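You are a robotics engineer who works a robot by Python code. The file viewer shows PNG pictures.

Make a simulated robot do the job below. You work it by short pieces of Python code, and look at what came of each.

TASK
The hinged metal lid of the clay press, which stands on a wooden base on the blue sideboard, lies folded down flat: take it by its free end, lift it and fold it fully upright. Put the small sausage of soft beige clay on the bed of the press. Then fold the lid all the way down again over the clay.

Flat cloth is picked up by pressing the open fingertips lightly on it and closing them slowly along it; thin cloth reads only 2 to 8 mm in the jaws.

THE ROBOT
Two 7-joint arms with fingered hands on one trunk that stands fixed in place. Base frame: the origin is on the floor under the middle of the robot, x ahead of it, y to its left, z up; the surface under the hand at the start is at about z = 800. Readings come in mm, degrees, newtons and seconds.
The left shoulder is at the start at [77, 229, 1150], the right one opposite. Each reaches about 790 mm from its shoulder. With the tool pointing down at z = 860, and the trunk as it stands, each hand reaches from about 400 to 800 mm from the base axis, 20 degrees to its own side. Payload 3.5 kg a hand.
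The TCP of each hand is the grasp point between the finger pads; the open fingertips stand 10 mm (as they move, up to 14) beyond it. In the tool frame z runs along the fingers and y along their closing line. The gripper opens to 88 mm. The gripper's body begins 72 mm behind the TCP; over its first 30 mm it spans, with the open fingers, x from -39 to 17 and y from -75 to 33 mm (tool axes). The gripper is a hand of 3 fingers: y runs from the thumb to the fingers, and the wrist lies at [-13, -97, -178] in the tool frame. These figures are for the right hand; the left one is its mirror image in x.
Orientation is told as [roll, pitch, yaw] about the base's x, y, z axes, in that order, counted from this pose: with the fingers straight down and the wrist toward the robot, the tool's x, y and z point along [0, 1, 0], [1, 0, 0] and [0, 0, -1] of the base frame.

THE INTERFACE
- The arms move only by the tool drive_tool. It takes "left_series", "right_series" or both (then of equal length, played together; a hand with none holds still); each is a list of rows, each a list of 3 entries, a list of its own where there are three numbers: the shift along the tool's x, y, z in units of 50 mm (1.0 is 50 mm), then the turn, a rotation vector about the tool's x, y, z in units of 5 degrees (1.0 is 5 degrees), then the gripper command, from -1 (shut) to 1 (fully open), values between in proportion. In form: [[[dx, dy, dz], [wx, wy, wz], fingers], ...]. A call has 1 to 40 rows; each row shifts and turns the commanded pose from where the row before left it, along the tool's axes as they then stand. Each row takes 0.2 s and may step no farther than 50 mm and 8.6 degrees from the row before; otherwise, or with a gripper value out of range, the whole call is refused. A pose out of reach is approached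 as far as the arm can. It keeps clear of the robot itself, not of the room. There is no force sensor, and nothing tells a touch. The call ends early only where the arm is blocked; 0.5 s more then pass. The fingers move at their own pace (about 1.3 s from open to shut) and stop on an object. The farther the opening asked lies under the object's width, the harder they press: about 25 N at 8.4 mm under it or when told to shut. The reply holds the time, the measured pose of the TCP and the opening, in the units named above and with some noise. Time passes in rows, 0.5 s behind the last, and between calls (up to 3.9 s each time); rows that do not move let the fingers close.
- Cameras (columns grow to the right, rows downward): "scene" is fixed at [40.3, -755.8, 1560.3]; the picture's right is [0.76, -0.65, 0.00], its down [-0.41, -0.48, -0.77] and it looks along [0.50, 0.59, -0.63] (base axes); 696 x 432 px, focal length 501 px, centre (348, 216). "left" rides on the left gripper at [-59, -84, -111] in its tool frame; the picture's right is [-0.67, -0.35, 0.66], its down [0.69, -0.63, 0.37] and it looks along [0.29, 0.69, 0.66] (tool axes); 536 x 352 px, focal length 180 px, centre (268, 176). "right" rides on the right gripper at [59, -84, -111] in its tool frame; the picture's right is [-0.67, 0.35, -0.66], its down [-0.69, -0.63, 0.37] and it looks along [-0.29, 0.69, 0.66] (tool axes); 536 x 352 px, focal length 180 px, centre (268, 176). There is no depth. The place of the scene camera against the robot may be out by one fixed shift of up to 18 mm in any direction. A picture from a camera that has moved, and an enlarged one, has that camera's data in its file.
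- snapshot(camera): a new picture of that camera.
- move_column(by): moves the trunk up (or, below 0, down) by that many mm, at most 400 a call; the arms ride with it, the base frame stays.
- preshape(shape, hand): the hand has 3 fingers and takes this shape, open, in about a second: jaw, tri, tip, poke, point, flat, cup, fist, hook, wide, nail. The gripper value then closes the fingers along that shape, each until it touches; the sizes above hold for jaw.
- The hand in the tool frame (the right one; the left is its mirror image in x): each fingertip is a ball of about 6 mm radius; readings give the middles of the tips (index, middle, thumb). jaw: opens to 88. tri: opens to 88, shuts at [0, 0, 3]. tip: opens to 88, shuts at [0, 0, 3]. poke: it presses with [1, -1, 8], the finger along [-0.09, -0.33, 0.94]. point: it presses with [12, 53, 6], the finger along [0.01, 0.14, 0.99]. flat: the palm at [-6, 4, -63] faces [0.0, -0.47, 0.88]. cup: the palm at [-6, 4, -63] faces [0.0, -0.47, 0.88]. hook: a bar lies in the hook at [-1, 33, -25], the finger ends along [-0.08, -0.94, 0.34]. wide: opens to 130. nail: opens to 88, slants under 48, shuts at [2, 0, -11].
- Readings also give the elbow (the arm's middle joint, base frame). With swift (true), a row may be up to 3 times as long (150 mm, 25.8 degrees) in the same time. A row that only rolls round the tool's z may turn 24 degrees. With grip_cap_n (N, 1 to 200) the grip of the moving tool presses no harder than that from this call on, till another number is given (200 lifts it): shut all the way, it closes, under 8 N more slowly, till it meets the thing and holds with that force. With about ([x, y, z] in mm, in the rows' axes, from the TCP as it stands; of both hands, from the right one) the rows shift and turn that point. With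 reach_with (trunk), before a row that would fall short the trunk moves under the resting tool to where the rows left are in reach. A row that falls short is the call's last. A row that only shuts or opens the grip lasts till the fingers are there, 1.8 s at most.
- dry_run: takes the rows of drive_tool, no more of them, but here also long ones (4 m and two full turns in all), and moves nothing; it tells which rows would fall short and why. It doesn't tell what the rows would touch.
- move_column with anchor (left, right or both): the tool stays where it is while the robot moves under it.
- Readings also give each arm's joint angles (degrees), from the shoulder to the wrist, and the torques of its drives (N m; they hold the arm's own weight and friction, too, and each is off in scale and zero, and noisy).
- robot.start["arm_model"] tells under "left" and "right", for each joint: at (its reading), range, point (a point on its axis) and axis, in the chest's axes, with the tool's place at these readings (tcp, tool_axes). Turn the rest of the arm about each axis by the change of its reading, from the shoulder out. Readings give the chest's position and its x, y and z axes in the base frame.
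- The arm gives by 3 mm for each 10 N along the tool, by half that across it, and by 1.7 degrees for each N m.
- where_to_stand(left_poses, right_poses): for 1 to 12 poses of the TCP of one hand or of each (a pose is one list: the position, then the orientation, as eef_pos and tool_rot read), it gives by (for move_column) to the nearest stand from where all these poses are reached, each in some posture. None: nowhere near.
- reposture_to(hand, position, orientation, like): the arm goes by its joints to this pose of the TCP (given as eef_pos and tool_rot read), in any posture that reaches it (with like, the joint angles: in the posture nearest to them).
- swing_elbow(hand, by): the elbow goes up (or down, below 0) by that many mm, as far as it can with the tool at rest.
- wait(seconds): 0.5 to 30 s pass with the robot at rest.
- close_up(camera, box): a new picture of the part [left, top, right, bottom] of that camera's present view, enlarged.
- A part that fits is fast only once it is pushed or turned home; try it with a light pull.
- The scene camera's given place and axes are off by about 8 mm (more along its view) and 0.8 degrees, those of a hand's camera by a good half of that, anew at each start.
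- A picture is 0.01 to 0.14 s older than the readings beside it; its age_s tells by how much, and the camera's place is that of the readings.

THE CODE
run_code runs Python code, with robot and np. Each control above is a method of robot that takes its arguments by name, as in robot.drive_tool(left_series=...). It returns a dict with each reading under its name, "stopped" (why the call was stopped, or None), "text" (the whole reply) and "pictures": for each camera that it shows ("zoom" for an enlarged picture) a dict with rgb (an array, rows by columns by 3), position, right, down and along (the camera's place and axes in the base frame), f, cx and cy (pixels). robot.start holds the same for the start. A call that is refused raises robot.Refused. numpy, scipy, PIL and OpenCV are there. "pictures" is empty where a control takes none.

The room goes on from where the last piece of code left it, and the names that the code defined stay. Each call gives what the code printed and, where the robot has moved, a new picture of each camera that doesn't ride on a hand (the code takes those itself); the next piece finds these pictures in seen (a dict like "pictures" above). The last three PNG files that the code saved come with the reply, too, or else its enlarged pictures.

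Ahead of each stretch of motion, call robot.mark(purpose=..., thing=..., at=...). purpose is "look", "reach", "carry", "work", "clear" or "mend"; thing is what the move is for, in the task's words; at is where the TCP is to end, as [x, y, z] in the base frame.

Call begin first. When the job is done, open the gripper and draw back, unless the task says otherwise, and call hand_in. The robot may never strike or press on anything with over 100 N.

Request:
begin()

```text
The code runs in /workdir/runs/start0.
t: 0.0
left_eef_pos: [403.8, -39.2, 1265.3]
left_tool_rot: [0.0, 0.0, 0.1]
left_opening: 87.4
left_shape: jaw
left_fingertips: [[-5.0, 49.0, 2.2], [8.1, 50.0, 2.3], [0.1, -49.9, 0.8]]
left_joint angles: [151.2, 42.4, -83.5, 91.5, 142.3, -110.3, 117.2]
left_joint torques: [7.94, 3.32, 2.7, -3.71, -0.26, -0.17, 0.08]
left_elbow: [253.5, 253.4, 1391.4]
right_eef_pos: [361.3, -418.6, 1210.9]
right_tool_rot: [0.1, 0.1, 0.0]
right_opening: 87.4
right_shape: jaw
right_fingertips: [[5.0, 48.9, 2.0], [-9.3, 49.3, 3.5], [0.3, -49.3, 0.6]]
right_joint angles: [54.9, 145.9, -30.3, 111.3, 156.2, -71.8, 25.4]
right_joint torques: [1.6, 5.78, 4.25, -3.53, 0.01, 0.21, -0.07]
right_elbow: [-18.7, -435.2, 1329.4]
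trunk travel left (down, up): [-200.0, 255.0]
chest position: [24.5, -1.9, 1121.6]
chest axes: [[0.9849, 0.0, -0.1729], [0.0002, 1.0, 0.0014], [0.1729, -0.0014, 0.9849]]
at 0 s; pictures: scene
```

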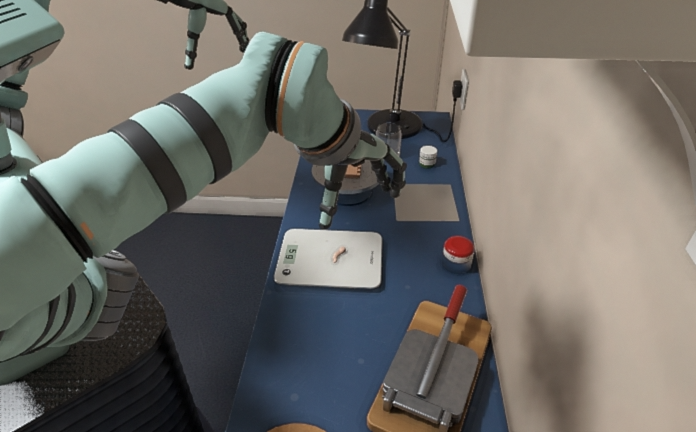

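```python
from PIL import Image
import json
print(robot.start.keys())
print(robot.start["arm_model"])
def save(p,name,scale=1):
    im=Image.fromarray(p['rgb'])
    if scale!=1: im=im.resize((im.width*scale,im.height*scale),Image.LANCZOS)
    im.save(name)
z=robot.close_up(camera="scene",box=[340,270,520,432])['pictures']['zoom']
save(z,'z1.png')
print({k:v for k,v in z.items() if k!='rgb'}, z['rgb'].shape)
L=robot.snapshot(camera="left")['pictures']['left'];save(L,'l.png',2)
R=robot.snapshot(camera="right")['pictures']['right'];save(R,'r.png',2)
for p in (L,R,robot.start['pictures']['scene']):print({k:v for k,v in p.items() if k!='rgb'})
```

```text
dict_keys(['stopped', 'text', 't', 'left_eef_pos', 'left_tool_rot', 'left_opening', 'left_shape', 'left_fingertips', 'left_joint angles', 'left_joint torques', 'left_elbow', 'right_eef_pos', 'right_tool_rot', 'right_opening', 'right_shape', 'right_fingertips', 'right_joint angles', 'right_joint torques', 'right_elbow', 'trunk travel left (down, up)', 'chest position', 'chest axes', 'pictures', 'arm_model'])
{'left': {'at': [151.17, 42.38, -83.53, 91.54, 142.28, -110.34, 117.21], 'range': [[-66.0, 170.0], [-23.0, 147.0], [-147.0, 147.0], [2.0, 144.0], [-164.0, 164.0], [-164.0, 164.0], [-172.0, 172.0]], 'point': [[37.6, 174.6, 0.6], [47.1, 231.0, 36.3], [86.4, 246.7, 116.1], [181.0, 254.8, 306.5], [202.1, 168.6, 342.9], [220.2, -23.6, 365.9], [260.4, -23.7, 328.4]], 'axis': [[0.0004, -0.9558, -0.2942], [-0.8771, -0.1416, 0.459], [-0.4345, -0.1735, -0.8838], [0.8946, 0.0308, -0.4459], [-0.0929, 0.9887, -0.118], [-0.8908, 0.3955, -0.2237], [-0.7318, 0.0019, 0.6815]], 'slides': [False, False, False, False, False, False, False], 'tcp': [346.5, -36.7, 207.7], 'tool_axes': [[0.0002, 1.0, -0.0027], [0.9847, 0.0003, 0.1743], [0.1743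, -0.0027, -0.9847]]}, 'right': {'at': [54.88, 145.9, -30.29, 111.31, 156.24, -71.84, 25.42], 'range': [[-66.0, 170.0], [-23.0, 147.0], [-147.0, 147.0], [2.0, 144.0], [-164.0, 164.0], [-164.0, 164.0], [-172.0, 172.0]], 'point': [[37.5, -171.4, 1.1], [53.7, -236.3, 9.3], [7.4, -294.0, 61.2], [-77.1, -433.1, 198.2], [4.4, -444.3, 247.6], [188.7, -428.0, 307.3], [228.9, -428.1, 269.8]], 'axis': [[-0.0008, -0.9549, 0.2969], [-0.5737, -0.2427, -0.7823], [-0.5128, -0.6383, 0.5741], [-0.2621, 0.7532, 0.6033], [0.9479, 0.0839, 0.3072], [0.6188, -0.7826, -0.0677], [0.7315, -0.0017, -0.6818]], 'slides': [False, False, False, False, False, False, False], 'tcp': [315.0, -415.6, 149.0], 'tool_axes': [[0.0006, 1.0, -0.0018], [0.9848, -0.0003, 0.1739], [0.1739, -0.0018, -0.9848]]}}
{'position': array([  40.3, -755.8, 1560.3]), 'right': array([ 0.7632, -0.6462,  0.    ]), 'down': array([-0.4102, -0.4845, -0.7727]), 'along': array([ 0.4993,  0.5897, -0.6348]), 'f': 1335.7, 'cx': 129.3, 'cy': -144.0, 'age_s': 0.056} (432, 696, 3)
{'position': array([ 319.2,  -99.7, 1375.2]), 'right': array([-0.3485, -0.6693, -0.6562]), 'down': array([-0.6304,  0.6854, -0.3644]), 'along': array([ 0.6937,  0.2866, -0.6608]), 'f': 179.7, 'cx': 268.0, 'cy': 176.0, 'age_s': 0.055}
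{'position': array([ 277.5, -360.6, 1322.2]), 'right': array([ 0.3474, -0.6709,  0.6551]), 'down': array([-0.6308, -0.6841, -0.3663]), 'along': array([ 0.6939, -0.2861, -0.6608]), 'f': 179.7, 'cx': 268.0, 'cy': 176.0, 'age_s': 0.022}
{'position': array([  40.3, -755.8, 1560.3]), 'right': array([ 0.7632, -0.6462,  0.    ]), 'down': array([-0.4102, -0.4845, -0.7727]), 'along': array([ 0.4993,  0.5897, -0.6348]), 'f': 500.9, 'cx': 348.0, 'cy': 216.0, 'age_s': 0.056}
at 0 s; pictures: z1.png, l.png, r.png
```

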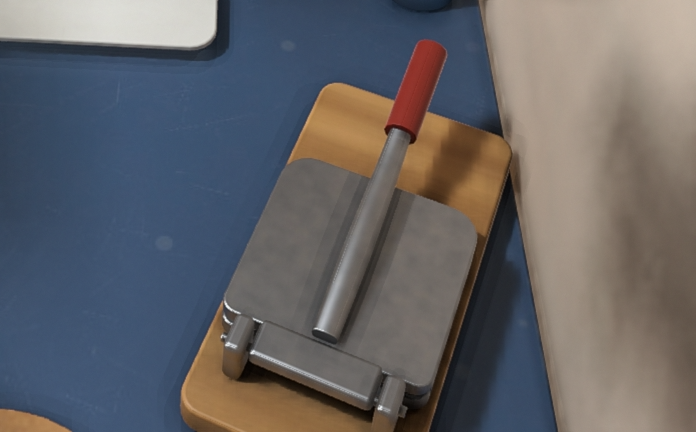

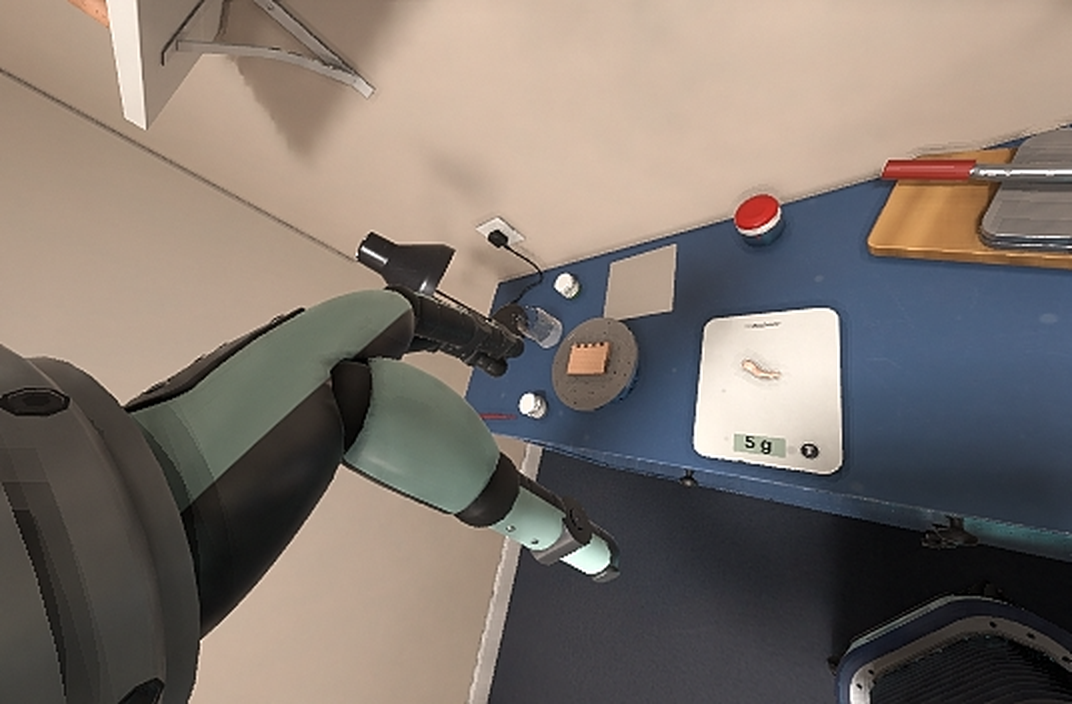

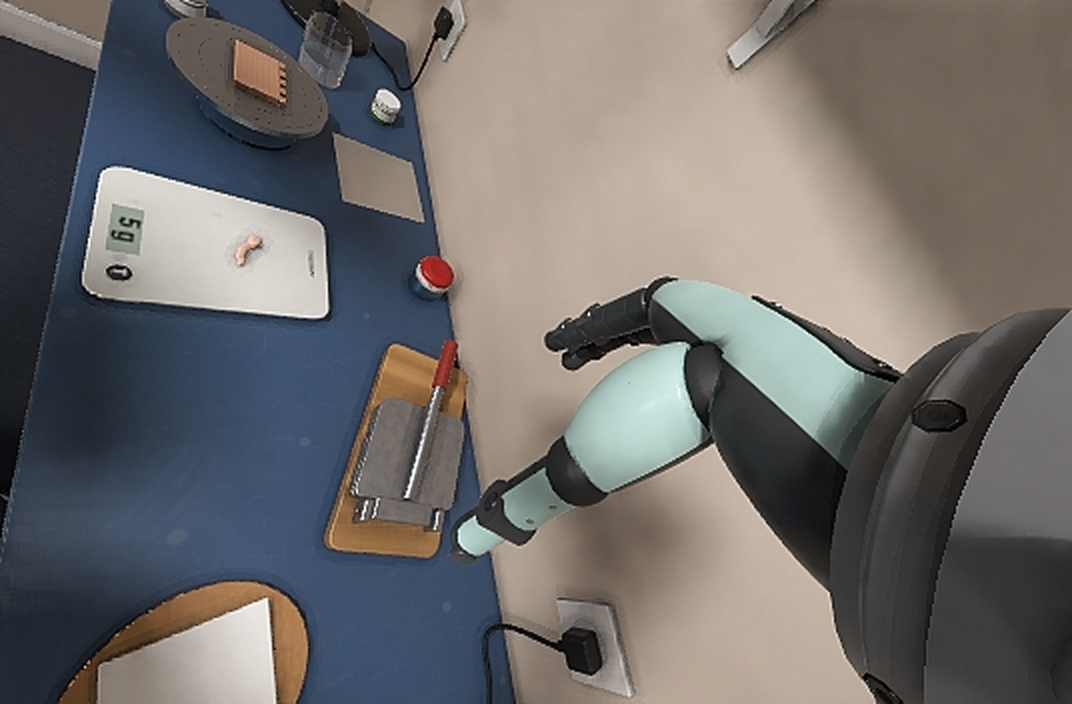

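```python
S=robot.start['pictures']['scene']
def cu(cam,box,name=None):
    z=robot.close_up(camera=cam,box=box)['pictures']['zoom']
    if name: save(z,name)
    return z
zs=z
zr=cu("right",[150,160,270,290],'zr.png')
zl=cu("left",[420,50,536,150],'zl.png')
print(zr['rgb'].shape,zl['rgb'].shape)
for p in (zr,zl):print({k:v for k,v in p.items() if k!='rgb'})
```

```text
(352, 536, 3) (352, 536, 3)
{'position': array([ 277.5, -360.6, 1322.2]), 'right': array([ 0.3474, -0.6709,  0.6551]), 'down': array([-0.6308, -0.6841, -0.3663]), 'along': array([ 0.6939, -0.2861, -0.6608]), 'f': 486.4, 'cx': 425.0, 'cy': 43.3, 'age_s': 0.022}
{'position': array([ 319.2,  -99.7, 1375.2]), 'right': array([-0.3485, -0.6693, -0.6562]), 'down': array([-0.6304,  0.6854, -0.3644]), 'along': array([ 0.6937,  0.2866, -0.6608]), 'f': 632.4, 'cx': -407.4, 'cy': 443.5, 'age_s': 0.055}
at 0 s; pictures: zr.png, zl.png
```

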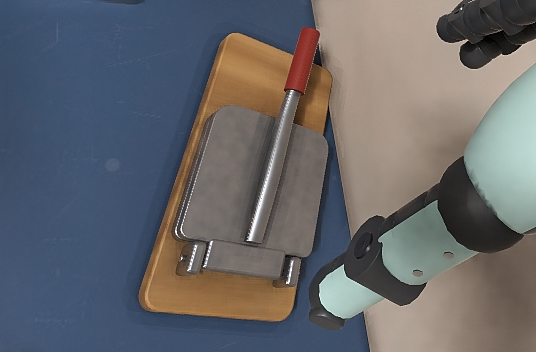

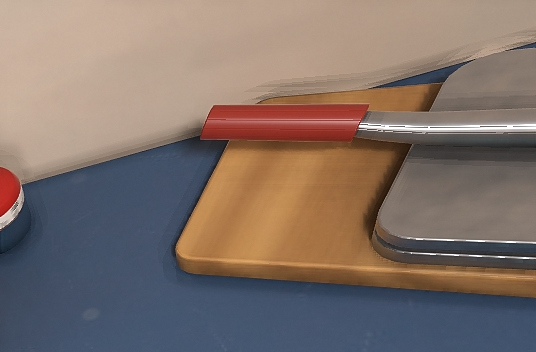

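```python
def ray(p,u,v):
    d=np.array(p['along'])+np.array(p['right'])*(u-p['cx'])/p['f']+np.array(p['down'])*(v-p['cy'])/p['f']
    return np.array(p['position'],float),d/np.linalg.norm(d)
def tri(*obs):
    A=np.zeros((3,3));b=np.zeros(3);rs=[]
    for p,u,v in obs:
        o,d=ray(p,u,v);M=np.eye(3)-np.outer(d,d);A+=M;b+=M@o;rs.append((o,M))
    x=np.linalg.solve(A,b)
    return x.round(1),[round(float(np.linalg.norm(M@(x-o))),1) for o,M in rs]
def onz(p,u,v,z):
    o,d=ray(p,u,v);return (o+d*(z-o[2])/d[2]).round(1)
def proj(p,X):
    d=np.array(X,float)-p['position'];w=d@p['along']
    return np.array([p['cx']+p['f']*(d@p['right'])/w,p['cy']+p['f']*(d@p['down'])/w])
print('handle tip',tri((zs,431,46),(zr,311,33),(zl,207,122)))
print('handle red start',tri((zs,401,133),(zr,294,90),(zl,362,123)))
print('rod end',tri((zs,326,335),(zr,254,240)))
print('base corner',tri((zs,329,85),(zr,230,35),(zl,179,256)))
print('clay',tri((S,339,254),(R,124,125),(L,380,185)))
zs2=cu("scene",[365,350,485,432],'zs2.png')
zs3=cu("scene",[410,270,510,350],'zs3.png')
zr2=cu("right",[160,225,240,285],'zr2.png')
```

```text
handle tip (array([ 611.7, -416. ,  882.9]), [11.2, 8.3, 6.1])
handle red start (array([ 548.1, -445.4,  870.6]), [11.6, 8.0, 3.9])
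rod end (array([ 413.1, -506.4,  847.6]), [9.0, 9.0])
base corner (array([ 582. , -358.7,  815.5]), [12.6, 8.3, 5.4])
clay (array([ 544.8, -149. ,  814.7]), [14.2, 11.0, 3.3])
at 0 s; pictures: zs2.png, zs3.png, zr2.png
```

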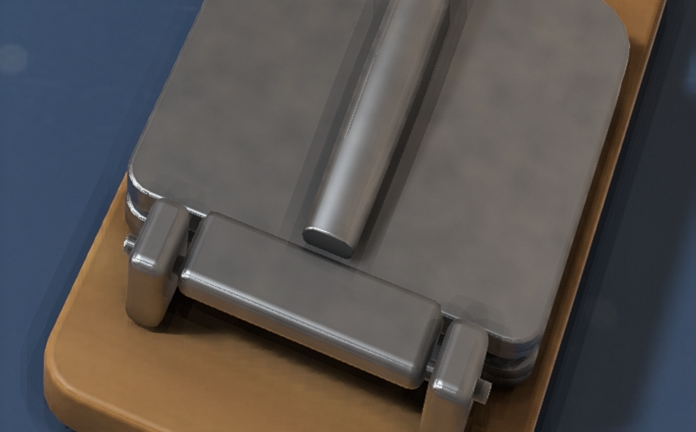

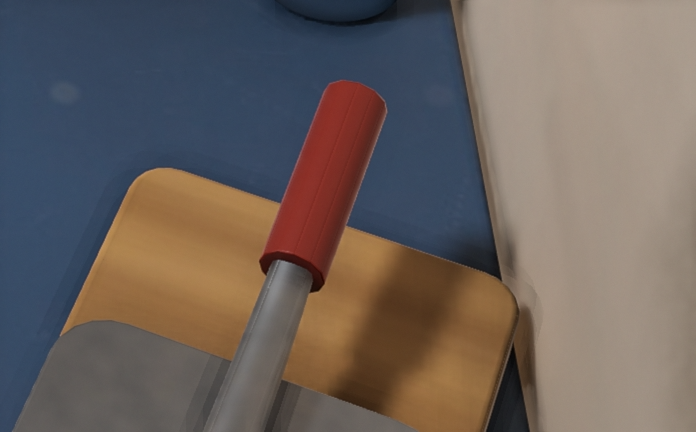

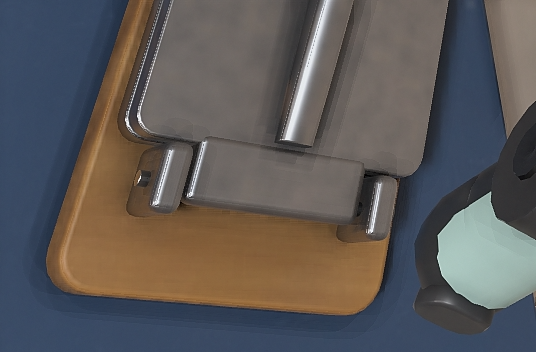

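```python
a1=cu("scene",[265,175,485,305],'a1.png')
a2=cu("right",[30,55,230,170],'a2.png')
a3=cu("left",[290,90,440,245],'a3.png')
```

```text
at 0 s; pictures: a1.png, a2.png, a3.png
```

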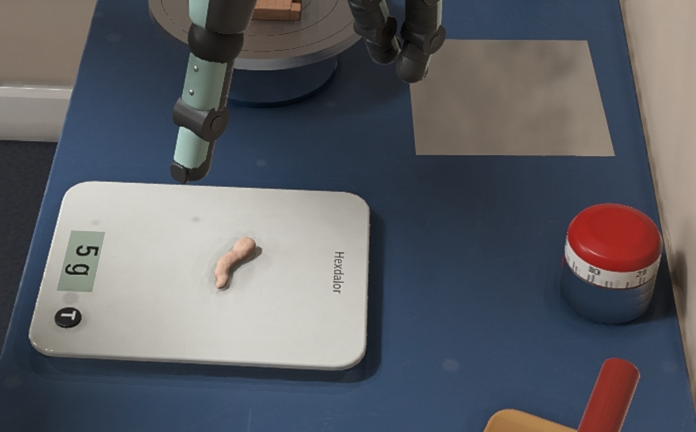

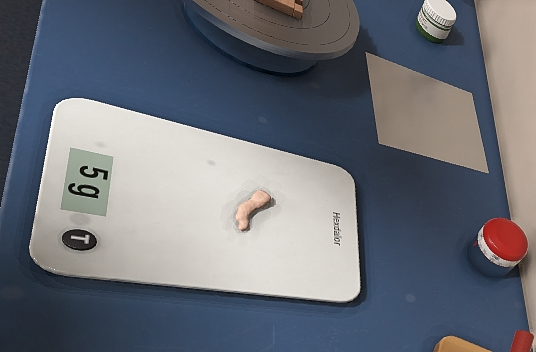

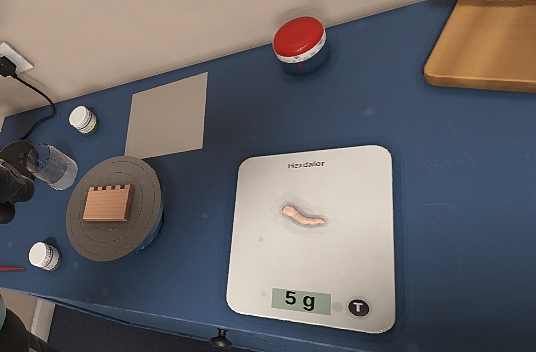

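```python
from scipy.spatial.transform import Rotation as Rot
from scipy.optimize import least_squares
def toolR(rot):
    R0=np.array([[0,1,0],[1,0,0],[0,0,-1]],float).T
    return Rot.from_euler('xyz',rot,degrees=True).as_matrix()@R0
def camR(p): return np.array([p['right'],p['down'],p['along']],float).T
def adj(p,c):
    # correction c: 3 shift + 3 rotvec(deg), in camera axes
    Rc=camR(p);q=dict(p);q['position']=np.array(p['position'])+Rc@c[:3]
    Rn=Rc@Rot.from_rotvec(np.radians(c[3:6])).as_matrix()
    q['right'],q['down'],q['along']=Rn.T;return q
st=robot.start
def tip(st,h,i): return np.array(st[h+'_eef_pos'])+toolR(st[h+'_tool_rot'])@np.array(st[h+'_fingertips'][i])
for i in range(3):
    print(i,proj(a1,tip(st,'right',i)),proj(S,tip(st,'left',i)),proj(R,tip(st,'right',i))*2,proj(L,tip(st,'left',i))*2)
OBS={
 'd1':[('s',a1,71,231),('r',a2,69,148),('l',a3,272,307)],
 'd2':[('s',a1,104,231),('r',a2,113,155),('l',a3,272,288)],
 'd3':[('s',a1,93,292),('r',a2,106,216),('l',a3,331,293)],
 'd4':[('s',a1,57,290),('r',a2,61,209),('l',a3,331,315)],
 'T':[('s',a1,67.5,317),('r',a2,79,240),('l',a3,358.5,308)],
 'p1':[('s',a1,415,155),('r',a2,378,143),('l',a3,203,148)],
 'p2':[('s',a1,614,156),('r',a2,489,173),('l',a3,208,72)],
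 'p3':[('s',a1,587,40),('r',a2,471,93),('l',a3,132,94)],
 'sp1':[('s',a1,196,219),('r',a2,211,162),('l',a3,261,239)],
 'sp2':[('s',a1,450,365),('r',a2,411,298),('l',a3,369,112)],
 'sp3':[('s',zs,165,243),('r',zr,112,165)],
 'clay_a':[('s',a1,244,247),('r',a2,261,198),('l',a3,288,211)],
 'clay_b':[('s',a1,221,284),('r',a2,243,226),('l',a3,323,221)],
 'rodend':[('s',zs2,327,243),('r',zr2,295,145)],
 'red0':[('s',zs3,293,272),('r',zr,294,91),('l',zl,362,123)],
 'red1':[('s',zs3,357,98),('r',zr,311,34),('l',zl,207,122)],
 'pinL':[('s',zs2,127,243),('r',zr2,140,179)],
}
def bundle(OBS,known={},show=True):
    names=[n for n in OBS if n not in known];cams=['s','r','l']
    x0=np.concatenate([np.zeros(18)]+[tri(*[(p,u,v) for c,p,u,v in OBS[n]])[0] for n in names])
    sig={'s':np.array([9,9,12,.5,.5,.5]),'r':np.array([3,3,3,.35,.35,.35]),'l':np.array([3,3,3,.35,.35,.35])}
    def res(x):
        C={c:x[6*i:6*i+6] for i,c in enumerate(cams)};r=[C[c]/sig[c] for c in cams]
        P=dict(known);P.update({n:x[18+3*i:21+3*i] for i,n in enumerate(names)})
        for n in OBS:
            for c,p,u,v in OBS[n]:
                r.append((proj(adj(p,C[c]),P[n])-[u,v])/1.2)
        return np.concatenate(r)
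    s=least_squares(res,x0,loss='soft_l1',f_scale=2)
    C={c:s.x[6*i:6*i+6] for i,c in enumerate(cams)};P=dict(known);P.update({n:s.x[18+3*i:21+3*i] for i,n in enumerate(names)})
    if show:
        for c in C:print(c,C[c].round(2))
        for n in OBS:print(n,P[n].round(1),[tuple((proj(adj(p,C[c]),P[n])-[u,v]).round(1)) for c,p,u,v in OBS[n]])
    return C,P
np.set_printoptions(suppress=True,legacy='1.25')
C,P=bundle(OBS)
```

```text
0 [421.61282672  20.67578158] [258.7674812  41.073716 ] [550.56285207 340.3195757 ] [515.92218345 341.61418923]
1 [448.63360196  40.13136949] [254.96408365  38.7715524 ] [566.87744572 359.98946116] [499.04065109 357.9923345 ]
2 [232.05686573 127.03154816] [201.87495958  54.50250782] [465.10322391 536.41736572] [598.88960688 540.03639681]
s [10.92 -8.12 -2.87  0.25  0.38  0.69]
r [-1.82  1.18 -2.23  0.37 -0.12 -0.44]
l [ 0.16 -1.33  1.46  0.21  0.01  0.09]
d1 [486.1 -47.8 815.9] [(-0.3, 0.0), (0.4, -0.2), (0.1, 0.4)]
d2 [504.  -63.4 816.1] [(0.5, -0.3), (-0.6, 0.4), (-0.1, -0.1)]
d3 [ 461.6 -107.1  816.1] [(-0.5, -0.2), (0.5, 0.3), (-0.2, 0.3)]
d4 [444.2 -90.6 816.8] [(0.0, -0.0), (-0.2, 0.2), (-0.2, -0.4)]
T [ 434.6 -116.1  816.8] [(-0.0, 0.2), (-0.1, -0.3), (0.1, -0.3)]
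p1 [ 743.9 -133.4  797.5] [(-0.0, -0.1), (0.1, 0.2), (-0.0, 0.1)]
p2 [ 856.7 -234.   797.2] [(0.1, -0.0), (-0.4, -0.0), (0.0, -0.3)]
p3 [ 960.5 -120.8  795.3] [(0.0, 0.3), (0.4, -0.8), (0.4, 0.3)]
sp1 [560.4 -95.7 815.6] [(-0.2, -0.1), (0.2, 0.3), (-0.2, 0.0)]
sp2 [ 607.9 -300.9  797.4] [(0.4, -0.1), (-0.7, -0.3), (0.4, 0.1)]
sp3 [ 415.5 -370.6  796.7] [(-0.6, 0.3), (0.7, -0.4)]
clay_a [ 564.5 -144.1  819.6] [(0.4, 0.1), (-0.4, -0.4), (0.4, 0.0)]
clay_b [ 529.  -161.2  819.9] [(-0.1, -0.3), (-0.2, 1.0), (-0.6, -0.4)]
rodend [ 417.3 -507.8  851.8] [(0.3, -0.2), (-0.4, 0.2)]
red0 [ 554.2 -448.   870.1] [(-0.1, -0.1), (0.6, 1.1), (-0.2, 0.2)]
red1 [ 621.1 -418.3  880.3] [(-0.1, 0.4), (0.5, -3.1), (0.3, -0.1)]
pinL [ 376.4 -464.9  842.9] [(0.1, -0.0), (-0.1, 0.0)]
at 0 s; pictures: none, as the robot has not moved
```

```python
def A(c,p): return adj(p,C[c])
print('wall line')
for c,p,u,v in [('s',zs,483,20),('s',zs,555,430),('s',a1,622,20),('s',a1,690,400),('r',zr,313,10),('r',zr,366,340),('l',zl,30,182),('l',zl,195,138),('l',a3,20,113),('l',a3,400,8)]:
    print(c,onz(A(c,p),u,v,797))
print('front edge')
for c,p,u,v in [('s',S,228,430),('s',S,300,160),('r',R,5,260),('r',R,55,5)]:
    print(c,onz(A(c,p),u,v,797))
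b1=cu("scene",[375,380,405,410],'b1.png')
b2=cu("scene",[430,400,460,430],'b2.png')
b3=cu("right",[170,240,230,275],'b3.png')
```

```text
wall line
s [ 744.4 -383.8  797. ]
s [ 503.6 -621.1  797. ]
s [1003.7 -122.5  797. ]
s [ 701.5 -422.8  797. ]
r [ 714.4 -412.7  797. ]
r [ 424.  -698.3  797. ]
l [ 749.2 -377.9  797. ]
l [ 668.  -457.1  797. ]
l [1224.2  103.1  797. ]
l [ 693.1 -432.4  797. ]
front edge
s [ 168.6 -325.7  797. ]
s [731.6 236.3 797. ]
r [ 241.7 -250.6  797. ]
r [694.2 202.5 797. ]
at 0 s; pictures: b1.png, b2.png, b3.png
```

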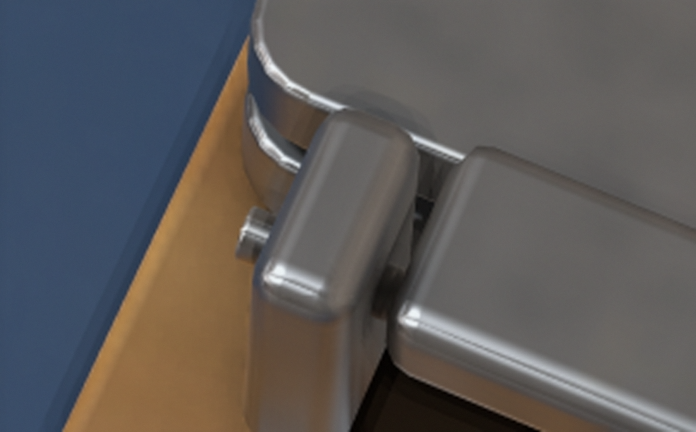

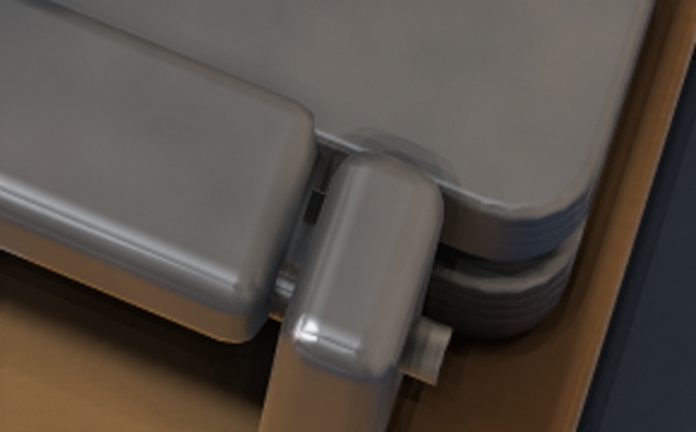

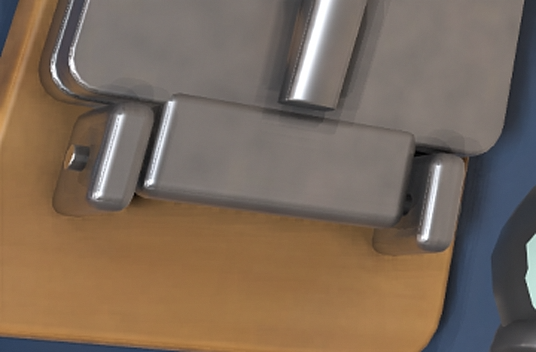

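```python
pL,e=tri((A('s',b1),243,236),(A('r',b3),70,158));print(pL,e)
pR=onz(A('s',b2),441,355,pL[2]);print(pR,np.linalg.norm(pR-pL))
H=(pL+pR)/2;ax=(pL-pR)/np.linalg.norm(pL-pR);fw=np.cross(ax,[0,0,1]);print(H,ax,fw,np.degrees(np.arctan2(fw[1],fw[0])))
def loc(X): d=np.array(X)-H;return np.array([d@fw,d@ax,d[2]]).round(1)
for n in ['rodend','red0','red1']:print(n,loc(P[n]))
import cv2
def overlay(p,lines,name,sc=2):
    im=cv2.resize(np.ascontiguousarray(p['rgb']),None,fx=sc,fy=sc,interpolation=cv2.INTER_CUBIC)
    for pts,col in lines:
        q=np.array([(proj(p,X)+.5)*sc-.5 for X in pts])
        if len(q)==1: cv2.circle(im,tuple(q[0].round().astype(int).tolist()),3,col,1)
        else: cv2.polylines(im,[(q*8).round().astype(np.int32)],False,col,1,cv2.LINE_AA,3)
    Image.fromarray(im).save(name)
def W(f,a,z): return H+fw*f+ax*a+np.array([0,0,z])
def rect(f0,f1,a0,a1,z): return [W(f0,a0,z),W(f1,a0,z),W(f1,a1,z),W(f0,a1,z),W(f0,a0,z)]
lines=[([pL,pR],(0,255,0)),([P['rodend'],P['red0'],P['red1']],(0,255,255)),(rect(12,152,-70,70,3),(255,255,0)),(rect(-40,235,-78,78,-28),(255,0,255))]
overlay(A('s',zs),lines,'o1.png');overlay(A('r',zr),lines,'o2.png');overlay(A('l',zl),lines,'o3.png')
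```

```text
[ 376.2 -464.5  841.8] [0.1, 0.1]
[ 421.9 -567.1  841.8] 112.31762996075017
[ 399.05 -515.8   841.8 ] [-0.4068818   0.91348081  0.        ] [ 0.91348081  0.4068818  -0.        ] 24.009104586749473
rodend [19.9 -0.2 10. ]
red0 [169.3  -1.2  28.3]
red1 [242.5  -1.3  38.5]
at 0 s; pictures: o1.png, o2.png, o3.png
```

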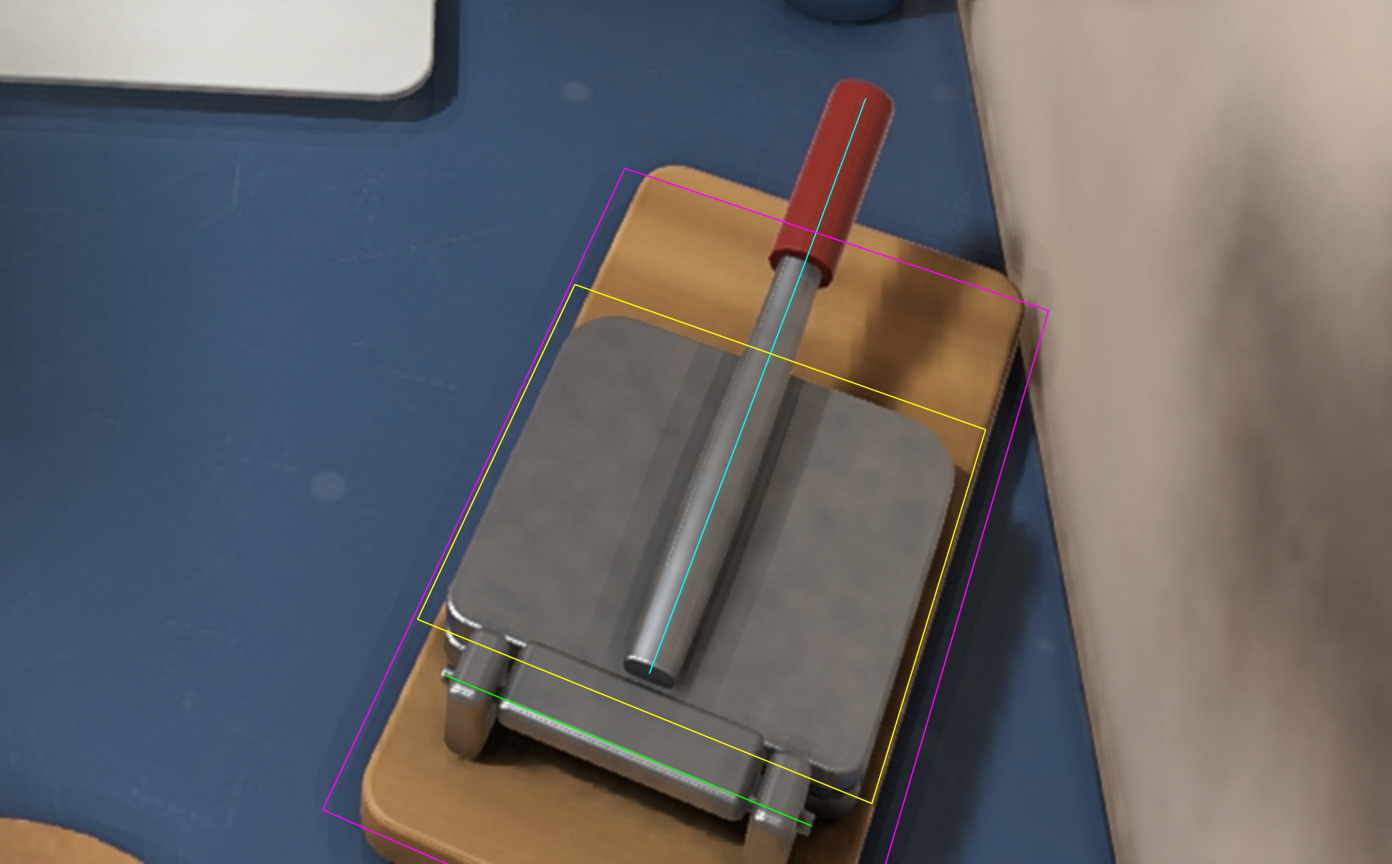

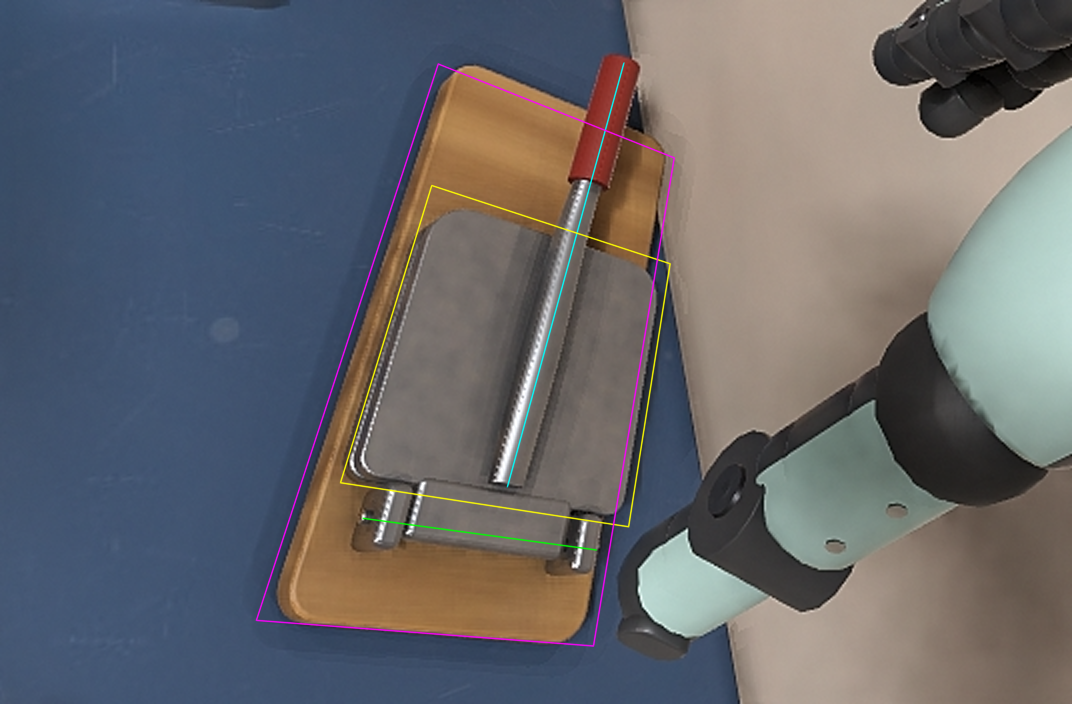

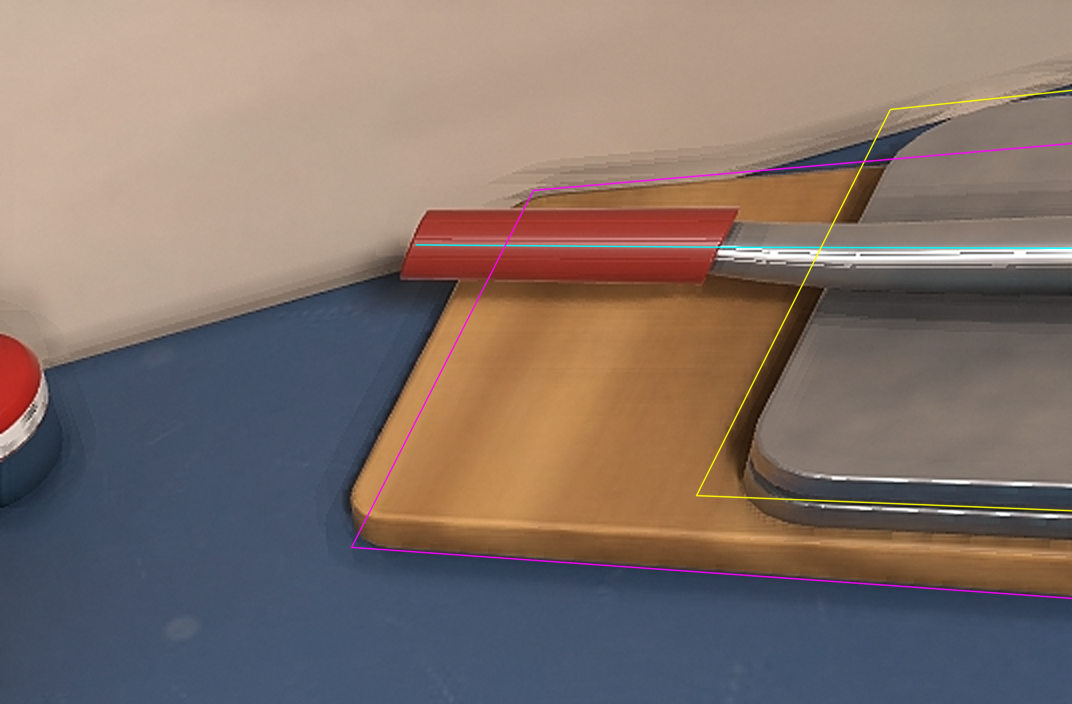

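```python
Zv=np.array([0,0,1.])
def Rax(v,deg): return Rot.from_rotvec(np.array(v)/np.linalg.norm(v)*np.radians(deg)).as_matrix()
def rpy(Rm):
    R0=np.array([[0,1,0],[1,0,0],[0,0,-1]],float).T
    return Rot.from_matrix(Rm@R0.T).as_euler('xyz',degrees=True)
def rows_from(p,Rm,way):
    rows=[]
    for q,Q,g in way:
        d=Rm.T@(np.array(q)-p);w=Rot.from_matrix(Rm.T@Q).as_rotvec(degrees=True)
        rows.append([(d/50).tolist(),(w/5).tolist(),float(g)]);p=np.array(q,float);Rm=Q
    return rows
def lidR(th): return Rax(-ax,th)   # opening turn
print(lidR(90)@fw)
Rdown=np.array([fw,-ax,-Zv]).T
def graspR(tilt,roll):
    # tilt>0: wrist toward the handle tip; roll>0: wrist toward the robot (+ax)
    return Rax(ax,tilt)@Rax(-fw,roll)@Rdown
print(graspR(20,0)[:,2]@fw, graspR(0,20)[:,2]@ax)
cp=np.array(st['right_eef_pos'],float);cR=toolR(st['right_tool_rot'])
G=W(208,-1,33.7)
for tilt,roll in [(0,0),(20,0),(20,15),(30,20),(0,30)]:
    Q=graspR(tilt,roll)
    way=[(G-Q[:,2]*80,Q,0),(G,Q,0)]+[(H+lidR(t)@(G-H),lidR(t)@Q,-1) for t in range(8,121,8)]
    r=robot.dry_run(right_series=rows_from(cp,cR,way))
    print(tilt,roll,r['text'])
```

```text
[0. 0. 1.]
-0.3420201433256687 -0.3420201433256687
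0 0 every row is in reach
right fingertips at the last pose, as now bent (base frame): [[297.0, -615.0, 1012.0], [305.0, -613.0, 1001.0], [259.0, -524.0, 1007.0]]
20 0 every row is in reach
right fingertips at the last pose, as now bent (base frame): [[299.0, -615.0, 1012.0], [302.0, -614.0, 999.0], [258.0, -524.0, 1007.0]]
20 15 every row is in reach
right fingertips at the last pose, as now bent (base frame): [[287.0, -619.0, 1011.0], [290.0, -619.0, 997.0], [271.0, -522.0, 1010.0]]
30 20 every row is in reach
right fingertips at the last pose, as now bent (base frame): [[284.0, -619.0, 1011.0], [285.0, -620.0, 997.0], [276.0, -520.0, 1006.0]]
0 30 every row is in reach
right fingertips at the last pose, as now bent (base frame): [[275.0, -619.0, 1000.0], [282.0, -617.0, 988.0], [281.0, -522.0, 1020.0]]
at 0 s; pictures: scene
```

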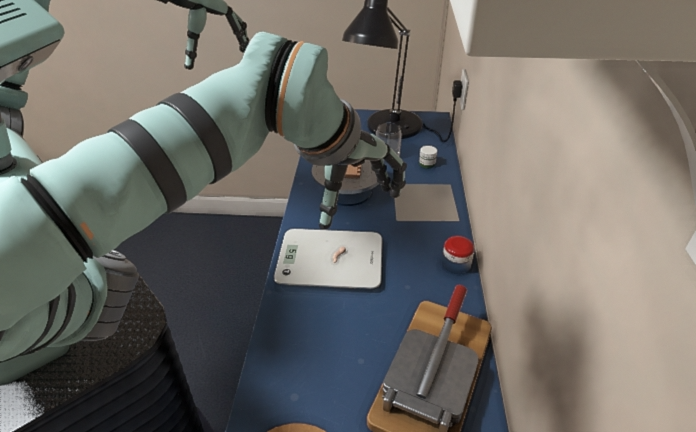

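```python
from scipy.spatial.transform import Slerp
def gv(mm): return 2*mm/88-1
def ease(n,a=0.3):
    t=(np.arange(n)+.5)/n;v=np.minimum(1,np.minimum(t,1-t)/a);v=np.sin(v*np.pi/2);return np.cumsum(v)/v.sum()
def bez(pts,s):
    pts=[np.array(p,float) for p in pts]
    while len(pts)>1: pts=[a*(1-s)+b*s for a,b in zip(pts[:-1],pts[1:])]
    return pts[0]
def path(ctrl,R0,R1,g0,g1,n,r0=0,r1=1):
    ss=np.linspace(0,1,400);pp=np.array([bez(ctrl,s) for s in ss]);Lc=np.r_[0,np.cumsum(np.linalg.norm(np.diff(pp,axis=0),axis=1))];Lc/=Lc[-1]
    sl=Slerp([0,1],Rot.from_matrix([R0,R1]));out=[]
    for e in ease(n):
        e=min(e,1);s=np.interp(e,Lc,ss);k=np.clip((e-r0)/(r1-r0),0,1)
        out.append((bez(ctrl,s),sl(k).as_matrix(),g0+(g1-g0)*k))
    return out
def stats(rows): return max(np.linalg.norm(r[0])*50 for r in rows).round(1),max(np.linalg.norm(r[1])*5 for r in rows).round(1),len(rows)
def go(way,**kw):
    global cp,cR,cg,last
    rows=rows_from(cp,cR,way);print('max step',stats(rows))
    last=robot.drive_tool(right_series=rows,**kw)
    cp,cR,cg=np.array(way[-1][0],float),way[-1][1],way[-1][2]
    rep(last);return last
def rep(r):
    e=np.array(r['right_eef_pos'])-cp;w=Rot.from_matrix(toolR(r['right_tool_rot'])@cR.T).as_rotvec(degrees=True)
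    print('t',r['t'],'stopped',r['stopped'],'pos',r['right_eef_pos'],'rot',r['right_tool_rot'],'open',r['right_opening'])
    print(' err',e.round(1),'rot err',w.round(2),'elbow',r['right_elbow'],'\n q',r['right_joint angles'],'tau',r['right_joint torques'],'\n tips',r['right_fingertips'],'chest',r['chest position'])
def snap(cam): return robot.snapshot(camera=cam)['pictures'][cam]
cg=1.0
Q=graspR(15,20)
pre=G-Q[:,2]*60
way=path([cp,cp+np.array([90,15,-40]),pre-Q[:,2]*110,pre],cR,Q,1,gv(52),14)
print(stats(rows_from(cp,cR,way)),pre,robot.dry_run(right_series=rows_from(cp,cR,way))['text'])
robot.mark(purpose="reach",thing="free end of the lid of the clay press",at=G.tolist())
go(way)
R1=snap('right');save(R1,'r1.png',2)
overlay(A('r',R1),lines,'o2.png')
```

```text
(35.1, 6.2, 14) [ 594.44126377 -407.39886317  929.96040227] right hand would fall short: row 10, 11, 12, 13, 14 (row 10: joint 1, 2 at its end (1 is at the shoulder); short by 5.0 mm and 1.0 degrees; another posture of the arm reaches the last pose; with reach_with the robot looks for a place from which the rows are in reach)
right fingertips at the last pose, as now bent (base frame): [[622.0, -446.0, 945.0], [610.0, -453.0, 948.0], [572.0, -366.0, 915.0]]
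max step (35.1, 6.2, 14)
t 3.3 stopped None pos [572.1, -386.3, 1016.9] rot [-14.0, -13.5, -45.9] open 63.2
 err [-22.3  21.1  86.9] rot err [ 5.76  2.   15.24] elbow [261.0, -420.4, 1235.2] 
 q [-64.7, 146.3, 72.5, 91.0, 94.6, -105.0, 123.8] tau [11.75, -2.86, 5.48, -1.77, -0.4, -0.35, -0.02] 
 tips [[4.9, 39.5, 3.8], [-8.6, 35.9, 2.9], [0.2, -34.8, 2.8]] chest [25.5, -1.2, 1120.7]
at 3 s; pictures: scene, r1.png, o2.png
```

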